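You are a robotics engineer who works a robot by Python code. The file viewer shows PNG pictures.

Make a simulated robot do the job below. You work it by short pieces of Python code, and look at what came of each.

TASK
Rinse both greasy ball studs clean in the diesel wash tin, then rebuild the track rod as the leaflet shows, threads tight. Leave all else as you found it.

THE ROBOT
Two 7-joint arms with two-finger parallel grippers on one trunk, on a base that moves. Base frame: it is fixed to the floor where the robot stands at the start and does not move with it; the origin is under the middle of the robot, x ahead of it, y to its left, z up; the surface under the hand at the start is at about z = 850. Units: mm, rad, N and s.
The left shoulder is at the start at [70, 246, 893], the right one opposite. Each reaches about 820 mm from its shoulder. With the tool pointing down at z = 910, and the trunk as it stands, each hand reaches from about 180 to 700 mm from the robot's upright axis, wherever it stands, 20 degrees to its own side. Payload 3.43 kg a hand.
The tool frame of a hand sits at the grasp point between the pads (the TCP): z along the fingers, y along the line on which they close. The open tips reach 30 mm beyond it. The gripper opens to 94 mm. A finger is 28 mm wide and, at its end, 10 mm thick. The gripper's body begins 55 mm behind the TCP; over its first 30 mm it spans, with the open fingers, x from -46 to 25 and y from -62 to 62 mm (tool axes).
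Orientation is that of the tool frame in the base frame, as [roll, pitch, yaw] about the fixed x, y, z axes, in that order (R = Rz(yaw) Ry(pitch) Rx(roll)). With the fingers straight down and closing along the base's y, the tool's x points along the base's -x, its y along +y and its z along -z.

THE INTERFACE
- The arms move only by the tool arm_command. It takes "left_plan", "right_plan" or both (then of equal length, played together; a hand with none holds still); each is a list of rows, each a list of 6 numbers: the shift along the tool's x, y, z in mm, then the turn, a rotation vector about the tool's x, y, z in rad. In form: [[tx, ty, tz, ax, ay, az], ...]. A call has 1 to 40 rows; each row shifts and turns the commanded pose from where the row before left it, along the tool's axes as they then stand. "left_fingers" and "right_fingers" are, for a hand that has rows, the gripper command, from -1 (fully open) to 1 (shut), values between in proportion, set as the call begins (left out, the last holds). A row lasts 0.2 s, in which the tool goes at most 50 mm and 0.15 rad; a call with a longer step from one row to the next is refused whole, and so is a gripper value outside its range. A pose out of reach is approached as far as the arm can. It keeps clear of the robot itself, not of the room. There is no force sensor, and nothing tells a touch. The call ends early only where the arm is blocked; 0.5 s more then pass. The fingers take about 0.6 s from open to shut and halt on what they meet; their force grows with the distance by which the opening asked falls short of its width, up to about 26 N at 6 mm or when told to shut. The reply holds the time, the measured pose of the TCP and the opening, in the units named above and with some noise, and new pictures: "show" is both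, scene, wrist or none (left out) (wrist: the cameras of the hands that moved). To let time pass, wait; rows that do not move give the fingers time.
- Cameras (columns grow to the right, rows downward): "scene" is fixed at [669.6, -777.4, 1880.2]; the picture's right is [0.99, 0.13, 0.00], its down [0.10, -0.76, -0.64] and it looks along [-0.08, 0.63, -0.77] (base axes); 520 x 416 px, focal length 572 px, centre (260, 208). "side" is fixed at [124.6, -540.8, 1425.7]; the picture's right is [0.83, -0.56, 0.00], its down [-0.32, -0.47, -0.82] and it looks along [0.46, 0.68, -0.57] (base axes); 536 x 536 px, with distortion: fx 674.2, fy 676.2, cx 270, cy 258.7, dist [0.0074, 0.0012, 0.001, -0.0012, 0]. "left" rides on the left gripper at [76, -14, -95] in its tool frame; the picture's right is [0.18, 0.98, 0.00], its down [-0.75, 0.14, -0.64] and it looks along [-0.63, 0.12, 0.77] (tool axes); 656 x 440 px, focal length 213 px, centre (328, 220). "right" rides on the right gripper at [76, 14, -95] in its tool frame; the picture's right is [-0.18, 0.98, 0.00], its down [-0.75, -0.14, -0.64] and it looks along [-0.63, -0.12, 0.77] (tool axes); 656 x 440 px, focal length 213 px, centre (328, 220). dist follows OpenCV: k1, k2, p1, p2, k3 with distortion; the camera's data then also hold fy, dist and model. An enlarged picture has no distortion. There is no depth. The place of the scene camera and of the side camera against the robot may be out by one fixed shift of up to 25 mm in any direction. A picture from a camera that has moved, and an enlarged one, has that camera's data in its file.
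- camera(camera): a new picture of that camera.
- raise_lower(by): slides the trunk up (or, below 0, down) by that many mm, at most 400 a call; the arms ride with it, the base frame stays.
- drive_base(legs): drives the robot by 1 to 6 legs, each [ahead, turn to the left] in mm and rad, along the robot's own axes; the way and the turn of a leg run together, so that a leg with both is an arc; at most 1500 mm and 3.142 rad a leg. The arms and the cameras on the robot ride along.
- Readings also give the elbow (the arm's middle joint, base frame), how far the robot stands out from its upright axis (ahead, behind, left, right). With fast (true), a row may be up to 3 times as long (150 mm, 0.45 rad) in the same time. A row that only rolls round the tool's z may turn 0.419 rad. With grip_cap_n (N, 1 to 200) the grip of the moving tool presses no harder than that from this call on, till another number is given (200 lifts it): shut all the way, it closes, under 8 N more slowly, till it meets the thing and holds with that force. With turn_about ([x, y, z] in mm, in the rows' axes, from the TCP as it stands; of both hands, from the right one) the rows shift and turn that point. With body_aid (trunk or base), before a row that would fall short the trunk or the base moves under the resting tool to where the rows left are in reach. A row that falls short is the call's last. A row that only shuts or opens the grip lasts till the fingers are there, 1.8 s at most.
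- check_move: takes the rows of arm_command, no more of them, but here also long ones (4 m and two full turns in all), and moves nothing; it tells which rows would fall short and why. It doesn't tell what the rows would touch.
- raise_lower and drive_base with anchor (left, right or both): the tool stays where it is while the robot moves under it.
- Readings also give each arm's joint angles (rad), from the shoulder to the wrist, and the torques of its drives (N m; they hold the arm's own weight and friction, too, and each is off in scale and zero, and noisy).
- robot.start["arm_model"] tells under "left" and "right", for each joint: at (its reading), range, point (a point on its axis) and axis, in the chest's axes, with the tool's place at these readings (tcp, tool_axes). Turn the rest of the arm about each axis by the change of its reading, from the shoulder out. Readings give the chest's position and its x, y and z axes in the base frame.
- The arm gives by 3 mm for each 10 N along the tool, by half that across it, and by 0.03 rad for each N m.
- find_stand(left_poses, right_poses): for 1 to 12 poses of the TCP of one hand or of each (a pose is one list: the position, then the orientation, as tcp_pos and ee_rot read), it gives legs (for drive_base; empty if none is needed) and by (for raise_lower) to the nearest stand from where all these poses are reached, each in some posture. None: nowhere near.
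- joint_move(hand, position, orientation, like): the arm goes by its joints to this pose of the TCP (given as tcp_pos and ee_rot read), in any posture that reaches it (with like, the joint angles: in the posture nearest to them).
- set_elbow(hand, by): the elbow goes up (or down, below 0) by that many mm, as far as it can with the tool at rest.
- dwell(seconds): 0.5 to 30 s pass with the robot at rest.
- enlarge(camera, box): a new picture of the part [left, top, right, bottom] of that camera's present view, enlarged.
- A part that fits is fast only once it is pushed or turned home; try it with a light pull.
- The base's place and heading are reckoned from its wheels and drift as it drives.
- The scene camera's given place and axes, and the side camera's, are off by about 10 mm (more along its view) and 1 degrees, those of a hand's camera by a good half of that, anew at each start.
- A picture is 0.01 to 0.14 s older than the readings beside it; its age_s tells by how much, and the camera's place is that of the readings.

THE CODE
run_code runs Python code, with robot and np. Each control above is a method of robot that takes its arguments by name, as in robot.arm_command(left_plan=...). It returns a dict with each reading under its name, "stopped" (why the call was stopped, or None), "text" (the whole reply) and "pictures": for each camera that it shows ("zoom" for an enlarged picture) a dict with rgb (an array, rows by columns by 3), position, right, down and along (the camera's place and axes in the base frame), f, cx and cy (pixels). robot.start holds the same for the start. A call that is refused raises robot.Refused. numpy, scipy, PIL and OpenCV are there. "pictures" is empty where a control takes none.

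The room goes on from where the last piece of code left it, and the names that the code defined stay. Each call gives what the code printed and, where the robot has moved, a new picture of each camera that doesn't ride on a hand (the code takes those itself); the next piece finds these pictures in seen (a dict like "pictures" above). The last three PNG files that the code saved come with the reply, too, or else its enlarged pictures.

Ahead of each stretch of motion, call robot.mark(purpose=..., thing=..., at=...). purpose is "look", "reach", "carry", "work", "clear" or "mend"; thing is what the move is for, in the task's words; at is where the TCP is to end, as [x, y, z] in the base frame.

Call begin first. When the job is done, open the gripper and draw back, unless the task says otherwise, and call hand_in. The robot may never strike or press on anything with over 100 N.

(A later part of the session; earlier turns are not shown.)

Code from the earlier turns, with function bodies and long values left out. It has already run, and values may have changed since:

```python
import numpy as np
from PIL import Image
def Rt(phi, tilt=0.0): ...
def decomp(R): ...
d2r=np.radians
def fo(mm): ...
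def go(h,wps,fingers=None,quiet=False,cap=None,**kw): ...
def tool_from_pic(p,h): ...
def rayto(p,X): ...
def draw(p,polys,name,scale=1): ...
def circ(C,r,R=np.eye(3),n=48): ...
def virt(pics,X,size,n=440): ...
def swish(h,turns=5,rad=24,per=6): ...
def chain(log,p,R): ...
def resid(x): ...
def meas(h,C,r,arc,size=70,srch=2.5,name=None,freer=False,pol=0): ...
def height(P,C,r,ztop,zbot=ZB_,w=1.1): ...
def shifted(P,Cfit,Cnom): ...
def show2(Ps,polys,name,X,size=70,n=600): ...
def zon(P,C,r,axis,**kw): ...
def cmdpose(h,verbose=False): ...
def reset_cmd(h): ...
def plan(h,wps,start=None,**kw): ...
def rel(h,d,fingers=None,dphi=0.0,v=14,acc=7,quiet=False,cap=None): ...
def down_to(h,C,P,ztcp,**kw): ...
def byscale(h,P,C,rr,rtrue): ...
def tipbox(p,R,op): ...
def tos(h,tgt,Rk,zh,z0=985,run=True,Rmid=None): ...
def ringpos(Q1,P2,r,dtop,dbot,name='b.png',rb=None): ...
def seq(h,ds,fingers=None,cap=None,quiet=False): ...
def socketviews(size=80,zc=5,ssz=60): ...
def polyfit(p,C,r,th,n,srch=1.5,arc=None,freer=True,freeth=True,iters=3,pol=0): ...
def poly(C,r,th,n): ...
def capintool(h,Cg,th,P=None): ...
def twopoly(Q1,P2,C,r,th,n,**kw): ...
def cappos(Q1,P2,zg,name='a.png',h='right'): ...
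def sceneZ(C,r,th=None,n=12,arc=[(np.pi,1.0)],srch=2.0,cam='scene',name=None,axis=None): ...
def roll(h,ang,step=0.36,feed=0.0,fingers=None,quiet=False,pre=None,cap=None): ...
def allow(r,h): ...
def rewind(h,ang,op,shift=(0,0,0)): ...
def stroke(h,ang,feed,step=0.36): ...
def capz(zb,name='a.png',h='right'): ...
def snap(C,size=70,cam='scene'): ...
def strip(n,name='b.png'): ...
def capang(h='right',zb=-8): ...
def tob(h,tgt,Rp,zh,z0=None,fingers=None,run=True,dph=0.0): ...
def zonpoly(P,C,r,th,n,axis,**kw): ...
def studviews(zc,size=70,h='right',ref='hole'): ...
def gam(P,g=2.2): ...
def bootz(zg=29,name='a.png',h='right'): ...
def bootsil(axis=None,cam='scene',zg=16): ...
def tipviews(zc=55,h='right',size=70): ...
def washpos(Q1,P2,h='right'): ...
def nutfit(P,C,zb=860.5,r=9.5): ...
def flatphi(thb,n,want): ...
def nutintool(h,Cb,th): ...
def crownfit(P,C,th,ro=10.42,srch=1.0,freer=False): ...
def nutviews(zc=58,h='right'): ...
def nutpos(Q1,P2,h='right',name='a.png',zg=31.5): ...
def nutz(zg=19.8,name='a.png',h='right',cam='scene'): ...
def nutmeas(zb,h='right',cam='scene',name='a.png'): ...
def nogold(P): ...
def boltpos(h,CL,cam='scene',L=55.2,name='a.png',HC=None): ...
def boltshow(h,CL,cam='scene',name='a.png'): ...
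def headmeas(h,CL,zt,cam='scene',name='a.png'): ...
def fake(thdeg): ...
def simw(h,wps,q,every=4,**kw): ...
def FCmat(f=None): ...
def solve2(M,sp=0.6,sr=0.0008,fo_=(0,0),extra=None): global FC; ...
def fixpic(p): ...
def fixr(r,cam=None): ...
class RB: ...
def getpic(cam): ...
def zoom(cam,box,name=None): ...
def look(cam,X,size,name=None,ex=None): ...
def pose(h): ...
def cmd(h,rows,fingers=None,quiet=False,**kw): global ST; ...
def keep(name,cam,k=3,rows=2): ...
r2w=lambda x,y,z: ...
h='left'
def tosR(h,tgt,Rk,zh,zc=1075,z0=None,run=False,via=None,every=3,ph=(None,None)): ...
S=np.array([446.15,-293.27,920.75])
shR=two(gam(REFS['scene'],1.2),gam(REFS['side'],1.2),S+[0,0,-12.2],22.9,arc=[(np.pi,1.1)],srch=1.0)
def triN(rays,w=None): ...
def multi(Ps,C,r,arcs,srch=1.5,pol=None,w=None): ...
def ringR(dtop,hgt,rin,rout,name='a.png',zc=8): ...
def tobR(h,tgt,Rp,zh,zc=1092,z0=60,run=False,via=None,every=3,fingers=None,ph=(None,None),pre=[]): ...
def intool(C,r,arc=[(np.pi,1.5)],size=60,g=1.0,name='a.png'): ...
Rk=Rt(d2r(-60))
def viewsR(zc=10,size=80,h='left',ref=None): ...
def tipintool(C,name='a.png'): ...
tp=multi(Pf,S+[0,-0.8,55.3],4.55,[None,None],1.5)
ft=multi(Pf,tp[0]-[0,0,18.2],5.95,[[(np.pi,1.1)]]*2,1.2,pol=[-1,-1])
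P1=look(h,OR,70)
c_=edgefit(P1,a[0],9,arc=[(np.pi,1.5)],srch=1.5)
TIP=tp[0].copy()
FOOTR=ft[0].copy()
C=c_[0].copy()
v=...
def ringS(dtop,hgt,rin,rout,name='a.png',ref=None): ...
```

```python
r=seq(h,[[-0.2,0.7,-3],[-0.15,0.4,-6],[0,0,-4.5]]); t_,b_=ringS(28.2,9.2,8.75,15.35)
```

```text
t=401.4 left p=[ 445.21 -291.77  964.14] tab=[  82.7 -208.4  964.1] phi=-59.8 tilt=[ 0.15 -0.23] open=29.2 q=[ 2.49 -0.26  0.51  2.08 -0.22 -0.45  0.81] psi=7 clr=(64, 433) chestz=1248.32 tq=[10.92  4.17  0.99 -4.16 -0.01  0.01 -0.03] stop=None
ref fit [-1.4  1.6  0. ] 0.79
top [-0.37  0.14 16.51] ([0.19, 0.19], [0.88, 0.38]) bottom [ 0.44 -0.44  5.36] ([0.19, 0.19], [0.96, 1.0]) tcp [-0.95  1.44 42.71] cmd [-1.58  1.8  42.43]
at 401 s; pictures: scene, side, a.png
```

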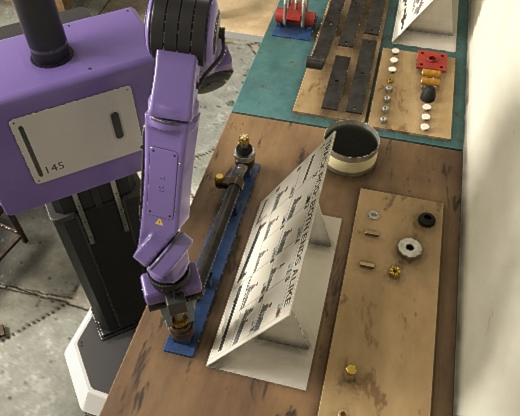

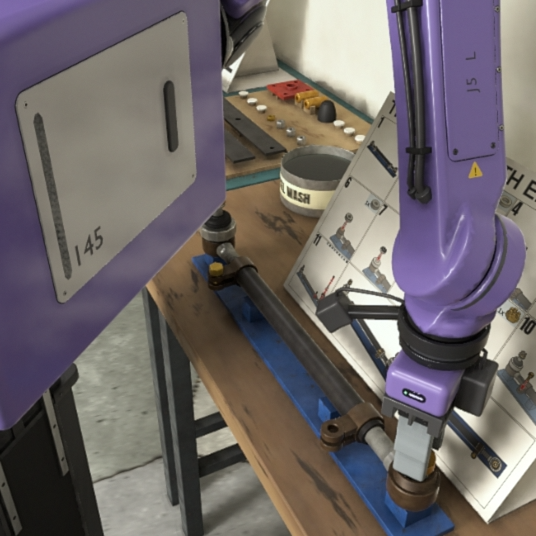

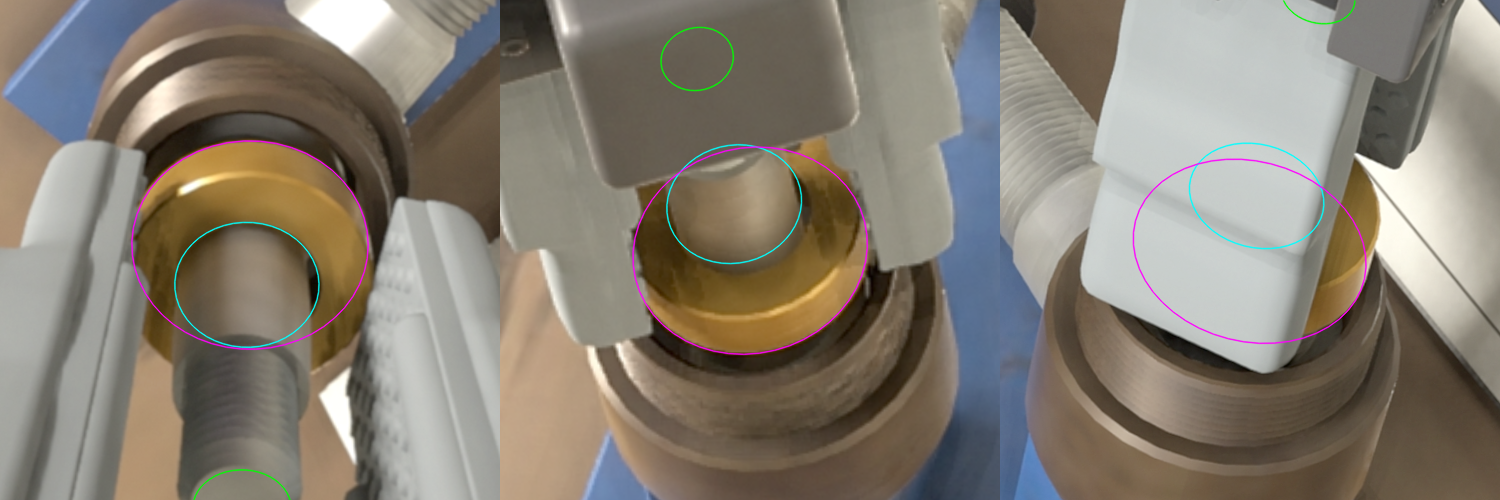

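```python
r=seq(h,[[-0.4,0.15,-2.5],[0,0,-4.5],[0,0,-3.3]]); cmdpose(h,True)
Ps=viewsR(5); p,R=pose(h); t_=multi(Ps[:2],p+R@[0,0,28.2]+[1,-1.5,0],15.35,[[(np.pi,0.9)],[(np.pi,0.9)]],1.2); print(t_[0]-S,t_[1:],p-S)
show2(Ps,[(circ(t_[0],15.35),(0,255,255))],'a.png',S+[0,0,5],65,500)
```

```text
t=402.3 left p=[ 445.83 -291.29  953.64] tab=[  83.3 -207.8  953.6] phi=-59.8 tilt=[ 0.2  -0.29] open=29.2 q=[ 2.46 -0.28  0.5   2.08 -0.23 -0.41  0.81] psi=7 clr=(59, 436) chestz=1248.32 tq=[10.72  3.84  1.46 -2.69 -0.05 -0.14  0.04] stop=None
actual-cmd [ 0.55 -0.13 -0.05] [-3.93 -4.47  2.18]
ref fit [-1.86  0.38  0.  ] 0.86
[ 0.34 -0.08  3.74] ([0.34, 0.34], [0.64, 1.0]) [-1.36  1.8  32.08]
at 402 s; pictures: scene, side, a.png
```

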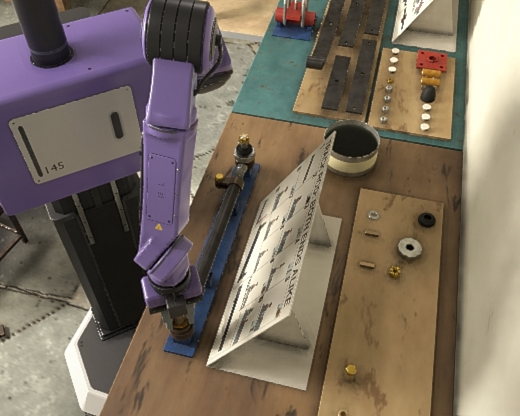

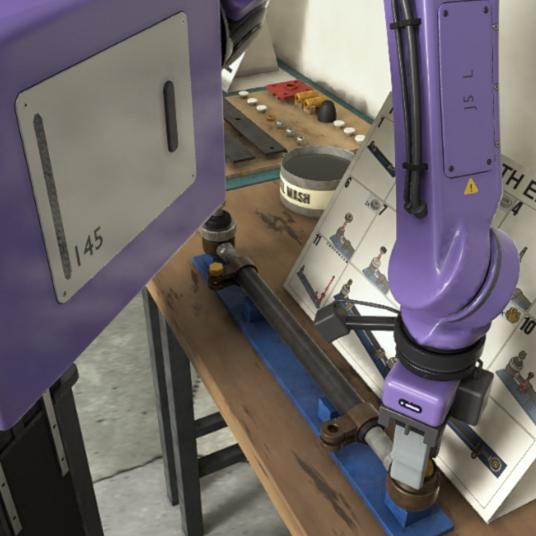

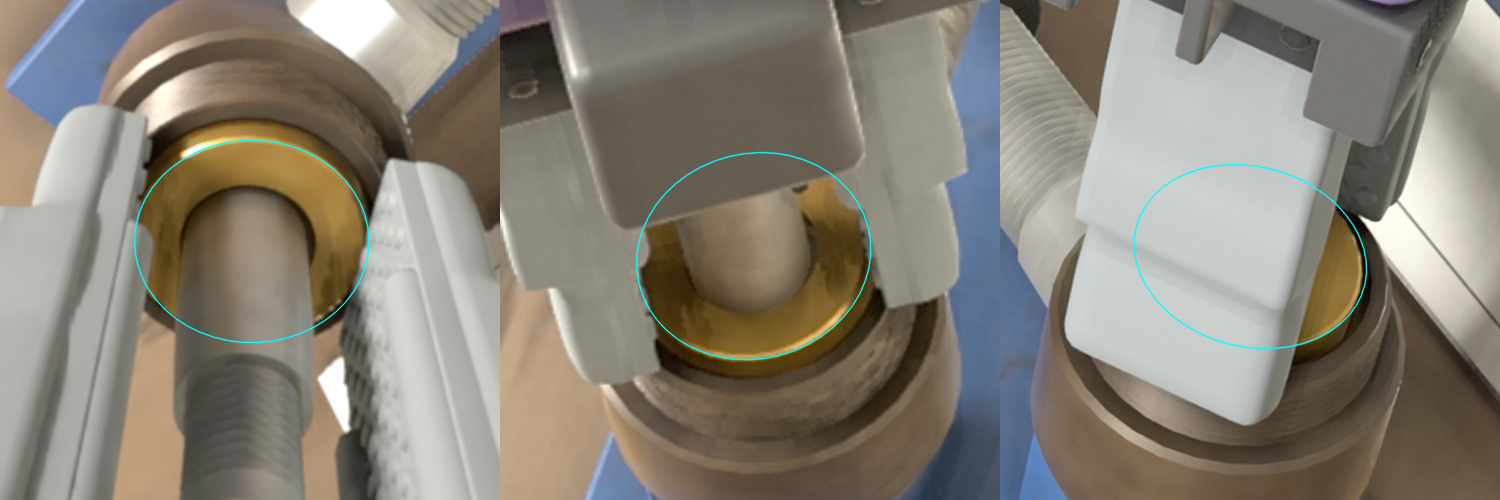

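```python
CP=np.array([893,-36,876.]); P=look('scene',CP,80)
a=max((polyfit(P,CP-[0,0,1],24.6,th,12,arc=[(0,1.5)],srch=2.0,freer=False) for th in np.radians([0,7.5,15,22.5])),key=lambda a:a[3]); print(a,np.degrees(a[2])%30); CP=a[0]+[0,0,1]; TC=a[2]
ph=flatphi(TC,12,-35); print(ph); Rp=Rt(d2r(ph))
p,R=pose(h); robot.mark(purpose='clear',thing='orange upper seat for the right end',at=[float(p[0]),float(p[1]),float(p[2])])
r=cmd(h,[[0]*6],fo(46))
robot.mark(purpose='reach',thing='steel cap for the right end',at=[float(CP[0]),float(CP[1]),894.5])
r=tobR(h,CP,Rp,920,run=True,every=0,z0=85,fingers=fo(65)); cmdpose(h,True)
Pf=[gam(look(c,S+[0,0,25],90),1.1) for c in ('scene','side')]
tp=multi(Pf,TIP,4.55,[None,None],1.5); ft=multi(Pf,FOOTR,5.95,[[(np.pi,1.1)]]*2,1.2,pol=[-1,-1]); rg=multi(Pf,S+[0,0,3.9],8.75,[[(np.pi,1.3)]]*2,1.0); print('tip',tp[0]-S,tp[1:],'thread foot',ft[0]-S,ft[1:],'ring',rg[0],rg[0]-S,rg[1:])
show2(Pf,[(circ(tp[0],4.55),(255,0,255)),(circ(ft[0],5.95),(0,255,255)),(circ(rg[0],8.75),(0,255,0))],'b.png',S+[0,0,25],80,600)
v,P1,tf=capintool(h,CP,TC); draw(P1,[(poly(*tf[:3],12),(0,255,255))],'a.png')
```

```text
(array([893.55, -36.51, 875.  ]), np.float64(24.6), np.float64(0.1406445392926793), 0.8421052631578947) 8.058338513032396
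-45.34166148696761
t=402.8 left p=[ 444.36 -290.14  953.54] tab=[  81.7 -206.9  953.5] phi=-59.9 tilt=[ 0.15 -0.35] open=45.9 q=[ 2.46 -0.28  0.5   2.08 -0.23 -0.41  0.81] psi=6 clr=(59, 437) chestz=1248.32 tq=[11.    5.01  0.76 -3.92 -0.09 -0.14  0.02] stop=None
  sim 25 [499.  97. 920.] psi 28 [ 2.52  0.97 -0.32  1.6  -0.6  -0.78  0.05] (120, 49) err 0.0
  worst clear [35, 45] limit margin 0.15
  26 rows; every row is in reach
t=408.4 left p=[893.81 -35.9  918.93] tab=[499.   97.4 918.9] phi=-45.5 tilt=[0.03 0.05] open=64.9 q=[ 2.52  0.99 -0.31  1.6  -0.63 -0.8   0.06] psi=29 clr=(119, 48) chestz=1247.72 tq=[ 10.32 -11.1    4.09  -4.02  -0.15  -0.06   0.05] stop=None
actual-cmd [ 0.43  0.52 -0.98] [ 1.05  0.22 -3.43]
tip [-0.46 -0.52 56.07] ([0.05, 0.05], [0.72, 0.66]) thread foot [-0.27 -0.37 37.59] ([0.09, 0.09], [0.74, 1.0]) ring [ 445.99 -292.95  924.06] [-0.16  0.32  3.31] ([0.02, 0.02], [0.81, 0.84])
hole in tool [ 1.39 -0.26 42.99] 1.0 outer r 24.91 by scale [ 1.45 -0.25 44.2 ] angle 0.8
at 408 s; pictures: scene, side, b.png, a.png
```

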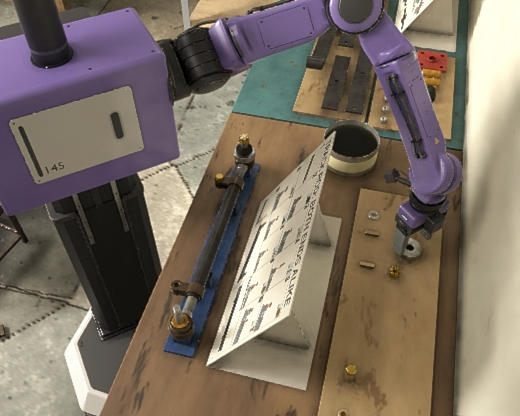

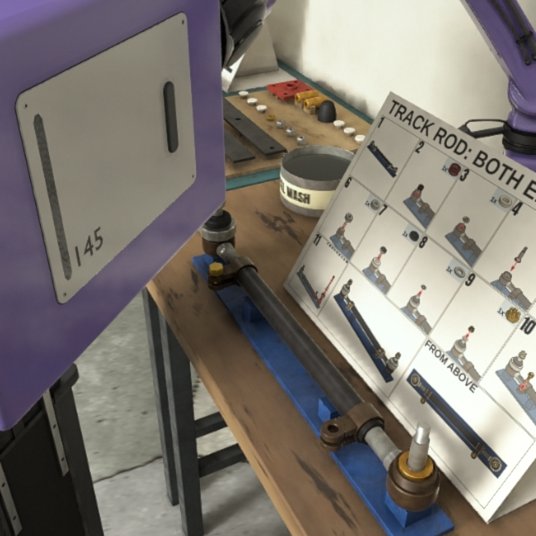

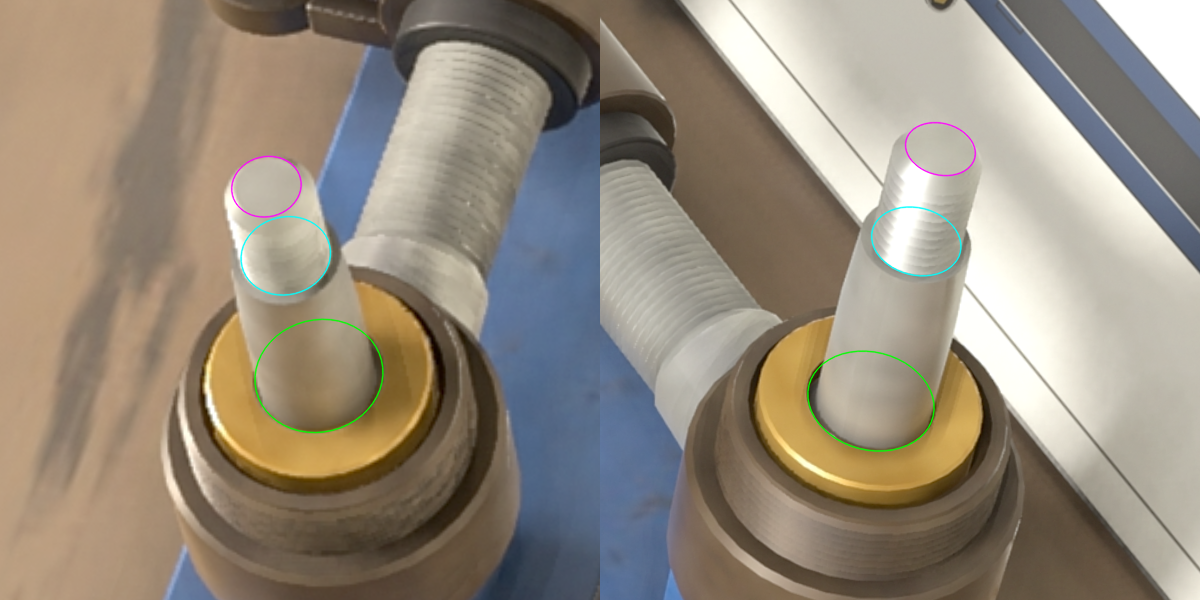

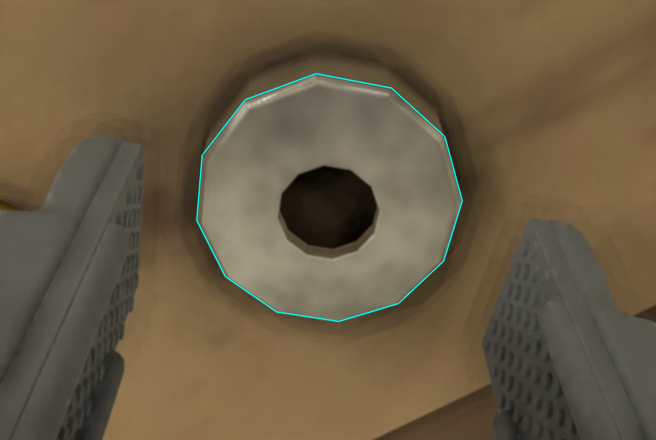

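```python
TIP=np.r_[S[:2]+[-0.35,-0.42],S[2]+55.9]; FOOTR=ft[0].copy()
p,R=pose(h); d=R@[v[0],v[1]+0.25,0]; d[2]=894.5-p[2]; r=rel(h,d,dphi=d2r(0.8))
v,P1,tf=capintool(h,CP,TC); print(pose(h)[0])
if abs(v[0])<0.7 and abs(v[1])<1.8:
    r=cmd(h,[[0]*6],1); v,P1,tf=capintool(h,CP,TC)
draw(P1,[(poly(*tf[:3],12),(0,255,255))],'a.png')
```

```text
t=409.5 left p=[894.27 -34.21 893.73] tab=[499.2  99.1 893.7] phi=-44.5 tilt=[-0.04  0.11] open=64.9 q=[ 2.41  1.01 -0.25  1.56 -0.64 -0.75  0.07] psi=28 clr=(110, 49) chestz=1247.72 tq=[ 10.58 -10.1    3.72  -4.31  -0.12  -0.03  -0.01] stop=None
hole in tool [ 0.33 -0.54 18.15] 1.0 outer r 24.91 by scale [ 0.   -0.45 19.88] angle -0.3
[893.81 -34.43 894.15]
t=410.4 left p=[894.36 -34.32 893.83] tab=[499.3  99.  893.8] phi=-44.5 tilt=[-0.04  0.11] open=49.7 q=[ 2.41  1.01 -0.25  1.56 -0.64 -0.75  0.07] psi=28 clr=(110, 49) chestz=1247.72 tq=[  9.59 -10.93   4.22  -4.14  -0.08  -0.14   0.03] stop=None
hole in tool [ 0.51 -0.48 18.29] 0.9180327868852459 outer r 25.06 by scale [ 0.85 -0.49 19.24] angle -0.3
at 410 s; pictures: scene, side, a.png
```

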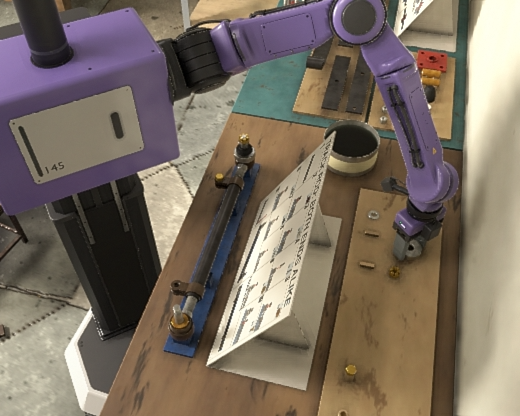

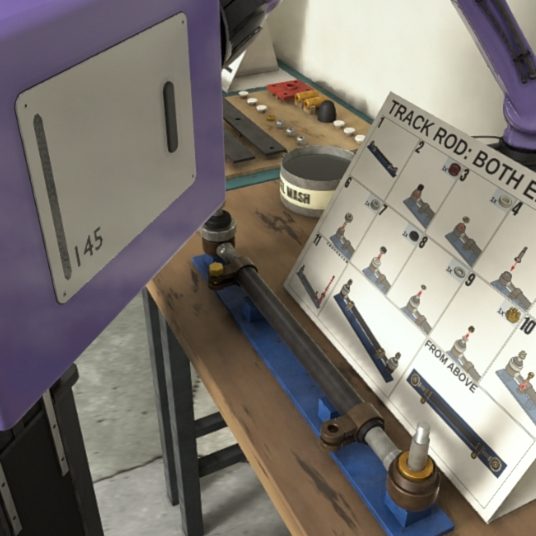

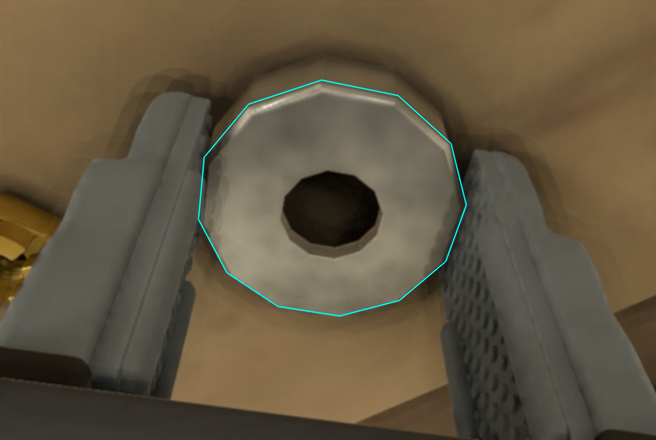

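```python
Rk=Rt(d2r(-12)); robot.mark(purpose='carry',thing='steel cap for the right end',at=[float(S[0]),float(S[1]),956])
r=tosR(h,S+[-1.1,1.0,0]-Rk@np.r_[0.4,-0.45,0],Rk,S[2]+100,zc=1094,z0=60,run=True,every=0); print(allow(r,h))
def multipoly(Ps,C,r,th,n,arcs,srch=1.5,w=None):
    C=np.array(C,float)
    for it in range(3):
        f=[polyfit(P,C,r,th,n,arc=a,srch=srch if it==0 else 0.8,freer=False,freeth=False) for P,a in zip(Ps,arcs)]; C,e=triN([rayto(P,x[0]) for P,x in zip(Ps,f)],w)
    return C,e,[round(x[3],2) for x in f]
def capS(name='a.png',ref=None,off=(0.8,-0.8,0)):
    p,R=pose(h); th=decomp(R)[0]; C=p+R@[0.4,-0.45,18.5]+off; Ps=viewsR(C[2]-S[2]-8,100,ref=ref)
    hl=multipoly(Ps[:2],C,9.41,th,12,[[(np.pi,1.5)]]*2,1.8); b=multipoly(Ps,hl[0]-[0,0,15.2],24.7,th,12,[[(np.pi,1.0)]]*3,1.2)
    print('hole',hl[0]-S,hl[1:],'bottom',b[0]-S,b[1:],'tcp',p-S,'cmd',cmdpose(h)[0]-S)
    show2(Ps,[(poly(hl[0],9.41,th,12),(255,255,0)),(poly(b[0],24.7,th,12),(0,255,0)),(circ(TIP,4.55),(255,0,255))],name,b[0]+[0,0,4],80,500); return hl[0]-S,b[0]-S
t_,b_=capS()
```

```text
sim 24 [  83. -209. 1021.] psi 1 [ 2.7  -0.26  0.53  2.12  0.12 -0.6   1.43] (115, 464) err 0.0
  worst clear [27, 50] limit margin 0.15
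  25 rows; every row is in reach
t=415.9 left p=[ 447.02 -291.62 1022.54] tab=[  84.5 -208.  1022.5] phi=-11.8 tilt=[ 0.03 -0.17] open=49.7 q=[ 2.67 -0.2   0.55  2.13 -0.02 -0.6   1.55] psi=5 clr=(114, 447) chestz=1247.92 tq=[10.05  5.41  1.   -4.81 -0.21 -0.01  0.08] stop=None
[5.76, -0.524]
ref fit [-1.32  0.45  0.  ] 1.0
hole [ 2.15  1.19 79.67] ([0.08, 0.08], [0.47, 0.74]) bottom [ 2.28  1.42 64.2 ] ([0.29, 0.19, 0.28], [0.76, 0.53, 0.61]) tcp [  0.35   2.13 100.98] cmd [ -0.53   1.29 100.04]
at 416 s; pictures: scene, side, a.png
```

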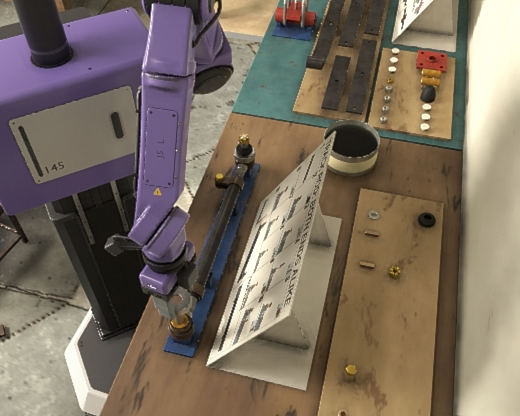

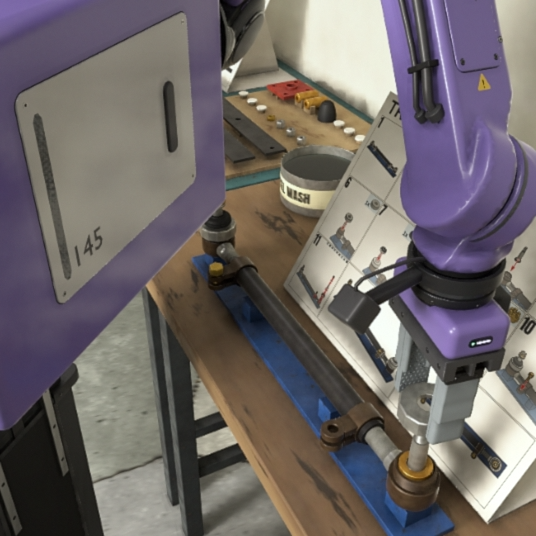

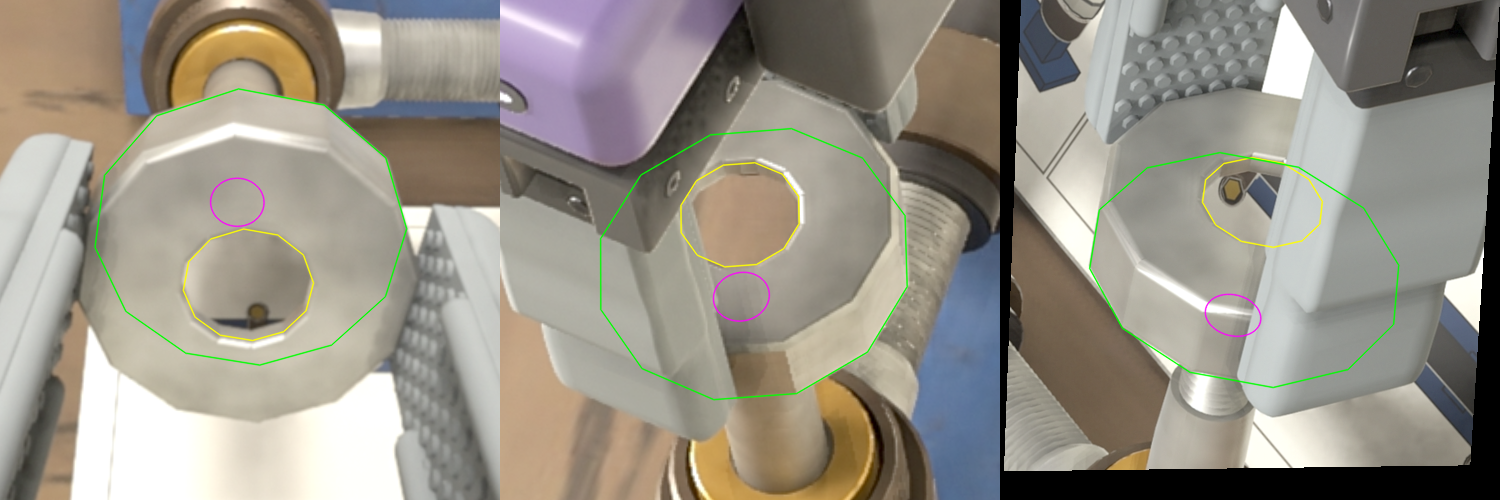

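```python
p,R=pose(h); th=decomp(R)[0]; C=p+R@[0.4,-0.45,18.3]
v,P1,tf=capintool(h,C,th)
Ps=viewsR(75,100)
for dz in (0,-1.5,-3):
    C0=np.r_[S[:2]+[1.5,1.3],C[2]+dz]
    hl=multipoly(Ps,C0,9.41,th,12,[[(np.pi,1.5)]]*3,1.2); tp_=multipoly(Ps,hl[0]-[0,0,1],24.8,th,12,[[(0,1.2)],[(-0.9,0.5)],[(0.5,0.7)]],1.2); b=multipoly(Ps,C0-[0,0,15.2],24.8,th,12,[[(np.pi,1.0)]]*3,1.2); print(hl[0]-S,hl[1:],'|',tp_[0]-S,tp_[1:],'|',b[0]-S,b[1:])
show2(Ps,[(poly(hl[0],9.41,th,12),(255,255,0)),(poly(tp_[0],24.8,th,12),(255,0,0)),(poly(b[0],24.8,th,12),(0,255,0))],'a.png',b[0]+[0,0,6],70,650)
```

```text
hole in tool [ 0.68 -0.47 18.3 ] 0.4918032786885246 outer r 24.53 by scale [-0.33 -0.27 20.73] angle 0.1
ref fit [-1.32  0.45  0.  ] 1.0
[ 2.04  1.22 79.63] ([0.3, 0.15, 0.17], [0.81, 0.72, 0.53]) | [ 2.93  1.1  78.91] ([0.18, 0.26, 0.41], [0.8, 0.89, 0.73]) | [ 0.98  1.07 66.87] ([0.25, 0.57, 0.72], [1.0, 0.47, 0.55])
[ 2.03  1.21 79.62] ([0.33, 0.17, 0.18], [0.79, 0.74, 0.53]) | [ 2.94  1.07 78.94] ([0.16, 0.24, 0.37], [0.82, 0.89, 0.77]) | [ 2.26  1.35 64.41] ([0.25, 0.17, 0.25], [0.87, 0.58, 0.61])
[ 2.03  1.21 79.62] ([0.31, 0.16, 0.17], [0.81, 0.74, 0.53]) | [ 2.96  1.08 78.92] ([0.17, 0.25, 0.38], [0.82, 0.84, 0.77]) | [ 2.26  1.35 64.4 ] ([0.26, 0.17, 0.25], [0.79, 0.58, 0.61])
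at 416 s; pictures: a.png
```

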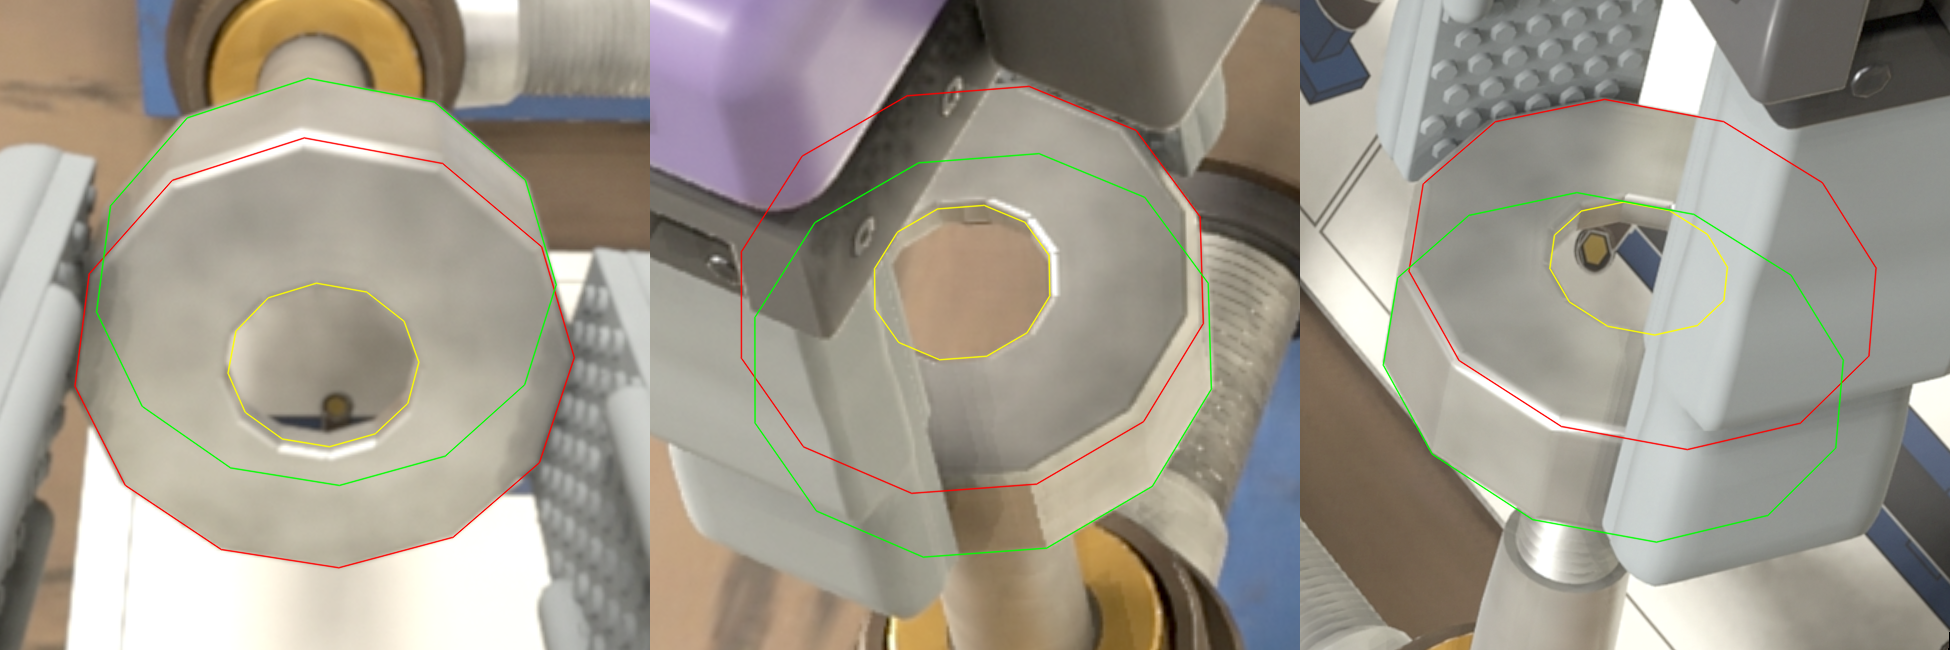

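```python
p,R=cmdpose(h); r=go(h,[(p+[-2.3,-1.3,-7],R),(p+[-2.3,-1.3,-55],R)],v=13,acc=5,blend=2)
def capS(name='a.png',ref=None,off=(1.3,-0.8,-1.5)):
    p,R=pose(h); th=decomp(R)[0]; C=p+R@[0.4,-0.45,18.5]+off; Ps=viewsR(C[2]-S[2]-8,100,ref=ref)
    b=max((multipoly(Ps,C-[0,0,15.2+dz],24.8,th,12,[[(np.pi,1.0)]]*3,1.2) for dz in (-1,0,1)),key=lambda a:sum(a[2])-2*sum(a[1])); t=multipoly(Ps,b[0]+[0,0,14.5],24.8,th,12,[[(0.9,0.45),(-0.9,0.45)],[(-0.9,0.5)],[(0.5,0.7)]],1.0)
    print('top',t[0]-S,t[1:],'bottom',b[0]-S,b[1:],'tcp',p-S,'cmd',cmdpose(h)[0]-S)
    show2(Ps,[(poly(t[0],24.8,th,12),(255,0,0)),(poly(b[0],24.8,th,12),(0,255,0)),(circ(TIP,4.55),(255,0,255)),(circ(shR[0],shR[1]),(0,255,255))],name,b[0]+[0,0,4],80,550); return t[0]-S,b[0]-S
t_,b_=capS()
```

```text
t=418.2 left p=[ 445.12 -294.66  964.85] tab=[  83.  -211.3  964.8] phi=-11.9 tilt=[ 0.03 -0.17] open=49.7 q=[ 2.4  -0.1   0.57  2.08 -0.59 -0.55  1.99] psi=18 clr=(87, 386) chestz=1247.82 tq=[12.18  3.09  2.47 -3.53 -0.18 -0.03  0.01] stop=None
ref fit [-1.44  0.29  0.  ] 0.96
top [ 1.89 -1.92 20.15] ([0.61, 1.28, 1.71], [0.59, 0.79, 0.62]) bottom [ 0.79 -1.3   7.24] ([0.32, 0.13, 0.23], [0.82, 0.74, 0.68]) tcp [-1.26 -0.92 43.71] cmd [-2.77 -0.06 44.99]
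at 418 s; pictures: scene, side, a.png
```

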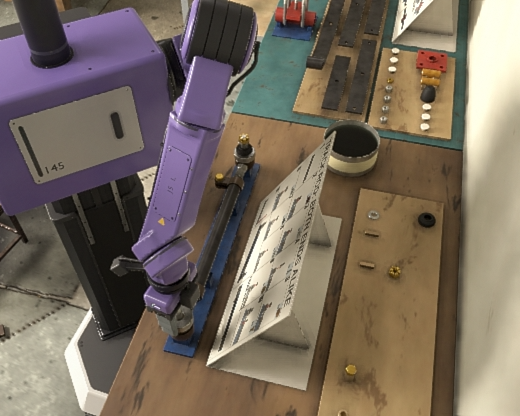

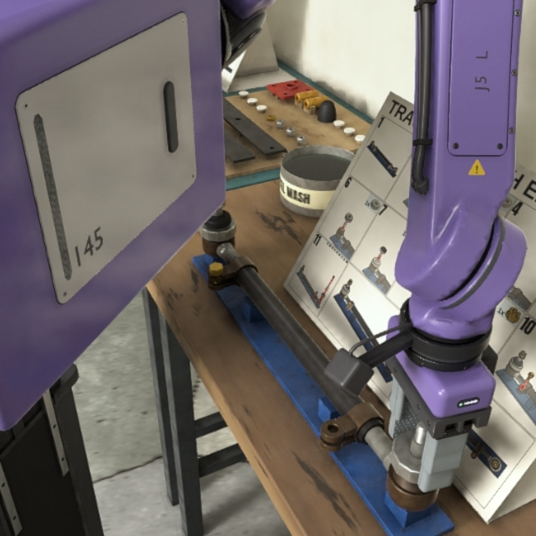

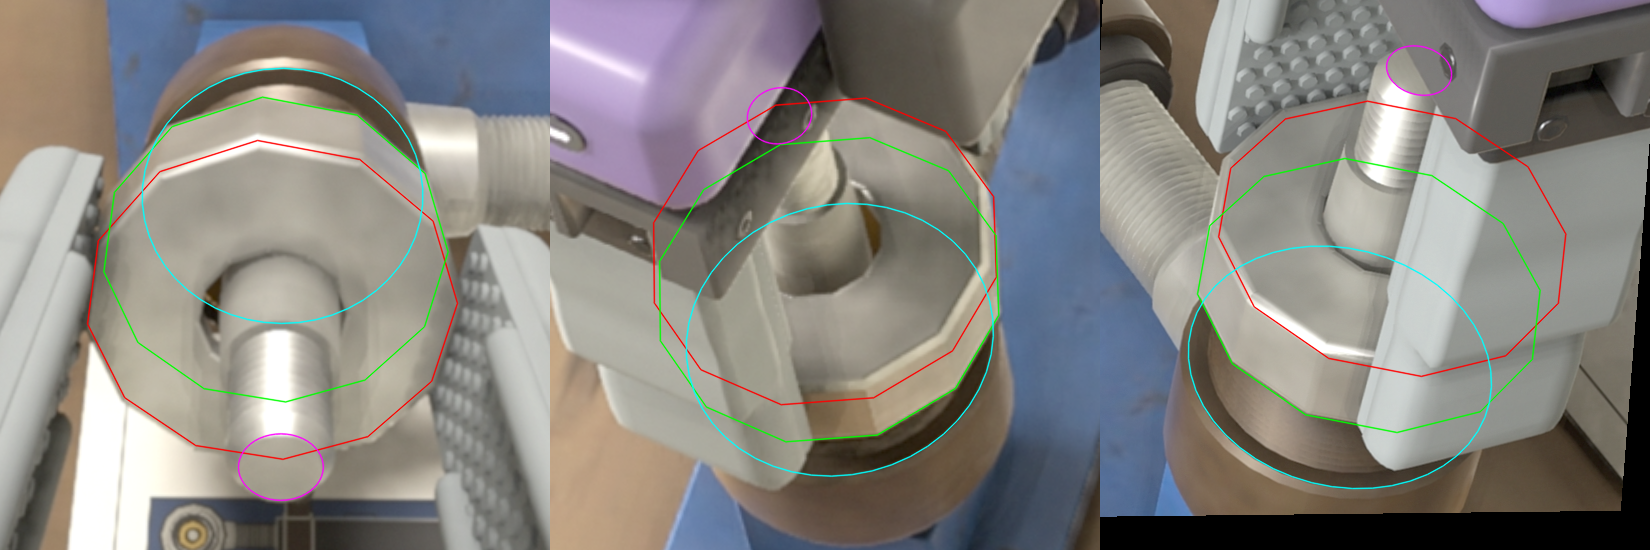

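```python
r=seq(h,[[-0.7,1.15,-1.5],[0,0,-3],[0,0,-2],[0,0,-1.2]]); cmdpose(h,True); t_,b_=capS(); print(allow(r,h))
```

```text
t=419.3 left p=[ 443.82 -291.52  957.44] tab=[  81.3 -208.3  957.4] phi=-11.9 tilt=[ 0.03 -0.17] open=49.7 q=[ 2.38 -0.13  0.56  2.08 -0.6  -0.52  1.99] psi=18 clr=(85, 390) chestz=1247.82 tq=[11.97  3.24  2.48 -3.68 -0.14  0.    0.05] stop=None
actual-cmd [ 0.66  0.32 -0.73] [-0.43 -2.33  2.66]
ref fit [-2.44  0.09  0.  ] 0.64
top [-1.71  0.57 17.66] ([0.88, 0.75, 1.27], [0.65, 0.68, 0.58]) bottom [-0.77  0.59  0.72] ([0.56, 0.19, 0.47], [0.84, 0.84, 0.74]) tcp [-2.78  1.42 36.53] cmd [-3.44  1.1  37.26]
[5.76, -0.873]
at 419 s; pictures: scene, side, a.png
```

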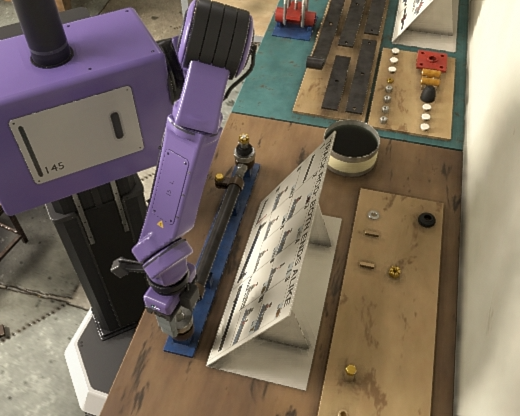

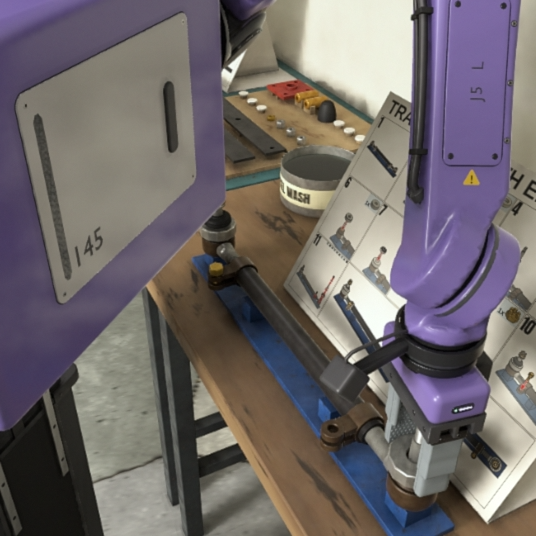

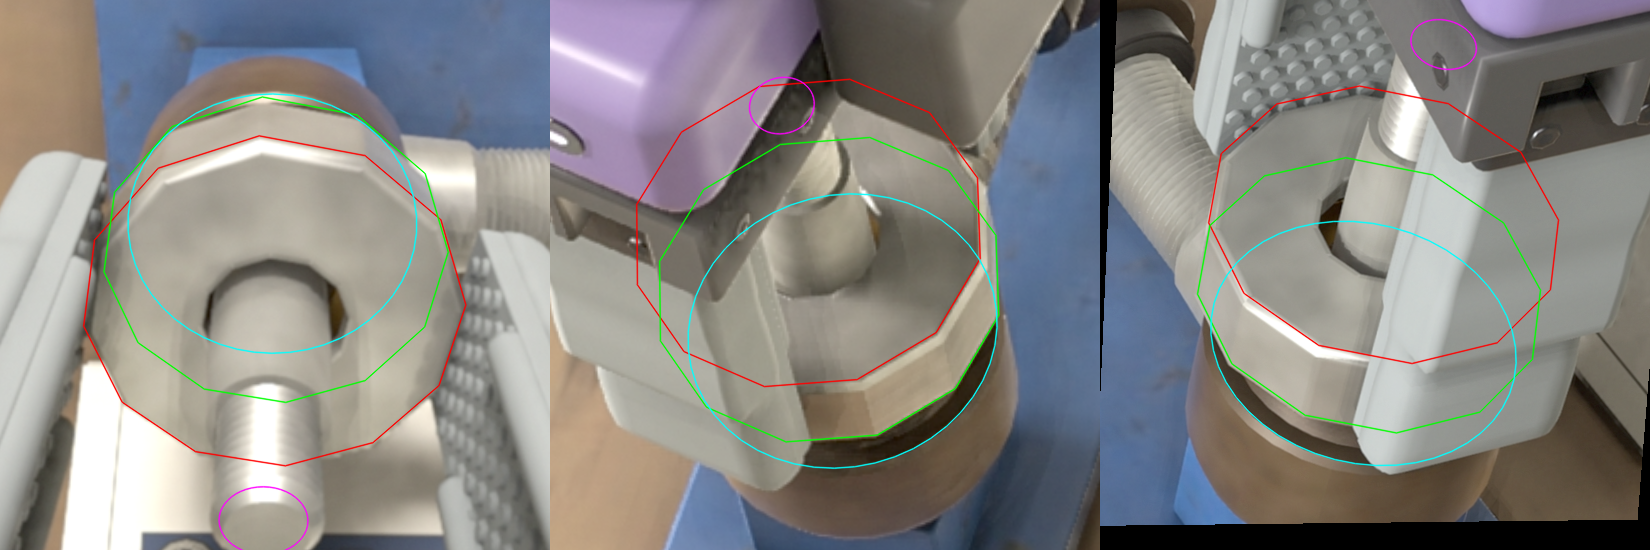

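```python
r=seq(h,[[0.5,-0.5,-1.5],[0,0,-1.7]]); cmdpose(h,True)
def capF(zb,name='a.png'):
    """fixed cameras only; zb: expected height of the lower edge"""
    p,R=pose(h); th=decomp(R)[0]; Ps=[gam(look(c,S+[0,0,zb+6],75),1.1) for c in ('scene','side')]
    b=max((multipoly(Ps,S+[0,0,zb+dz],24.8,th+da,12,[[(np.pi,1.0)]]*2,1.0) for dz in (-1.5,0,1.5) for da in (0,)),key=lambda a:sum(a[2])-2*sum(a[1]))
    Q=look(h,S+[0,0,zb+8],100); pp,Rr=tool_from_pic(Q['raw'],h); t0=decomp(Rr)[0]
    f=max((polyfit(Q,pp+Rr@[0.4,-0.4,19.8],24.8,t0+da,12,arc=[(1.9,1.0),(-1.9,1.0),(np.pi,0.4)],srch=2.0) for da in np.radians([0,7.5,15,22.5])),key=lambda a:a[3])
    ang=round(np.degrees((f[2]-t0+np.pi/12)%(np.pi/6)-np.pi/12),1)
    print('bottom',b[0]-S,b[1:],'| angle vs hand',ang,'abs',round(np.degrees(f[2])%30,1),round(f[3],2),'in tool',byscale(h,Q,f[0],f[1],24.9),'| tcp',p-S,'cmd',cmdpose(h)[0]-S)
    ims=[draw(virt([Q],f[0],80,500),[(poly(*f[:3],12),(255,0,0))],'tmp.jpg')]+[draw(virt([P],S+[0,0,zb+4],75,500),[(poly(b[0],24.8,th,12),(0,255,0))],'tmp.jpg') for P in Ps]
    Image.fromarray(np.hstack(ims)).save(name); return b[0]-S,ang
b_,ang=capF(-1.5)
```

```text
t=420.1 left p=[ 443.6  -292.22  955.04] tab=[  81.2 -209.   955. ] phi=-11.9 tilt=[ 0.03 -0.06] open=49.7 q=[ 2.38 -0.13  0.56  2.07 -0.6  -0.52  1.99] psi=18 clr=(83, 389) chestz=1248.02 tq=[10.48  3.15  2.57 -3.48 -0.02  0.05  0.01] stop=None
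actual-cmd [0.11 0.39 0.24] [ 0.31 -0.01  2.13]
bottom [ 0.16  0.33 -2.13] ([0.15, 0.15], [0.74, 0.68]) | angle vs hand -0.9 abs 10.6 0.65 in tool [-3.52  0.16 24.17] | tcp [-2.81  0.99 34.3 ] cmd [-2.92  0.61 34.06]
at 420 s; pictures: scene, side, a.png
```

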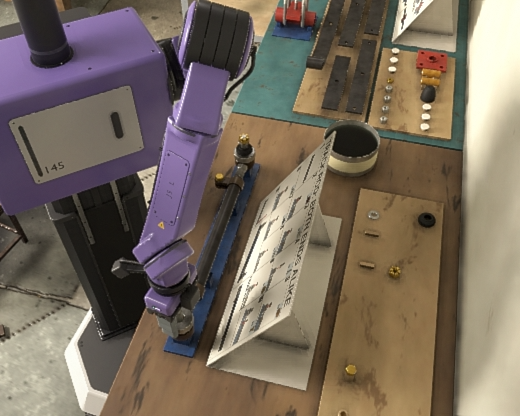

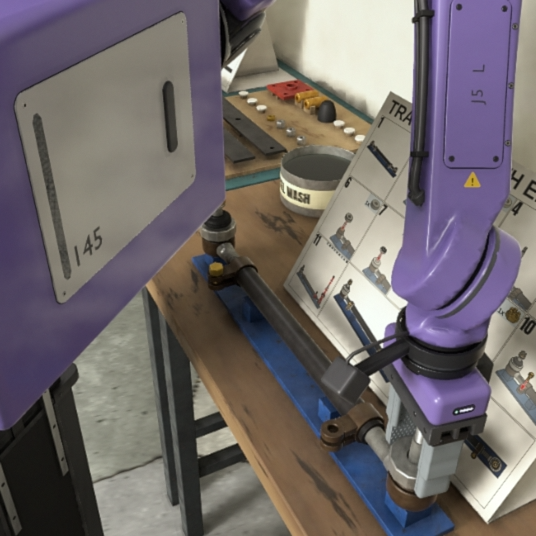

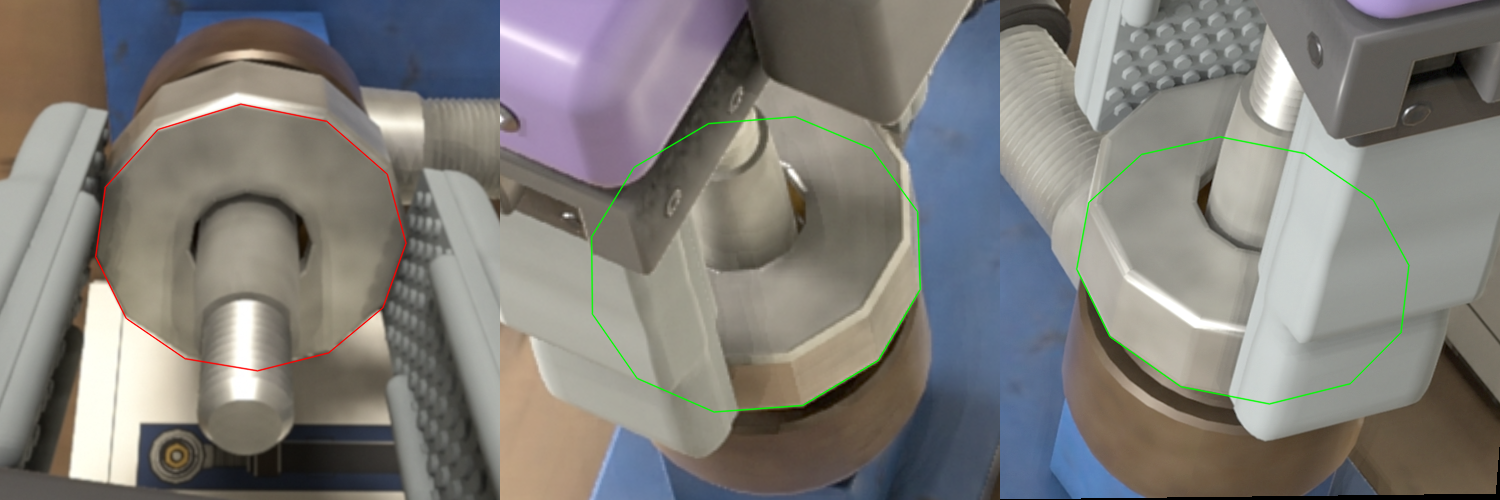

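```python
robot.mark(purpose='work',thing='steel cap for the right end',at=[float(S[0]),float(S[1]),948])
r=roll(h,d2r(300),feed=1.6,fingers=1); print(allow(r,h)); cmdpose(h,True); b_,ang=capF(-3.3)
```

```text
t=424.1 left p=[ 444.23 -294.24  955.15] tab=[  82.1 -210.9  955.2] phi=48.2 tilt=[-0.1   0.23] open=49.7 q=[ 1.73  0.48  1.11  2.07 -1.25 -1.37 -2.6 ] psi=73 clr=(66, 231) chestz=1250.62 tq=[10.91 -1.    6.6   0.97  0.58  0.22 -0.02] stop=None
[0.524, -6.109]
actual-cmd [ 0.05 -1.09  1.92] [-3.43  2.22  1.28]
bottom [-0.05  0.1  -3.04] ([0.09, 0.09], [0.53, 0.87]) | angle vs hand 0.6 abs 12.1 0.64 in tool [-0.77 -0.24 21.63] | tcp [-2.84 -0.54 34.46] cmd [-2.89  0.55 32.54]
at 424 s; pictures: scene, side, a.png
```

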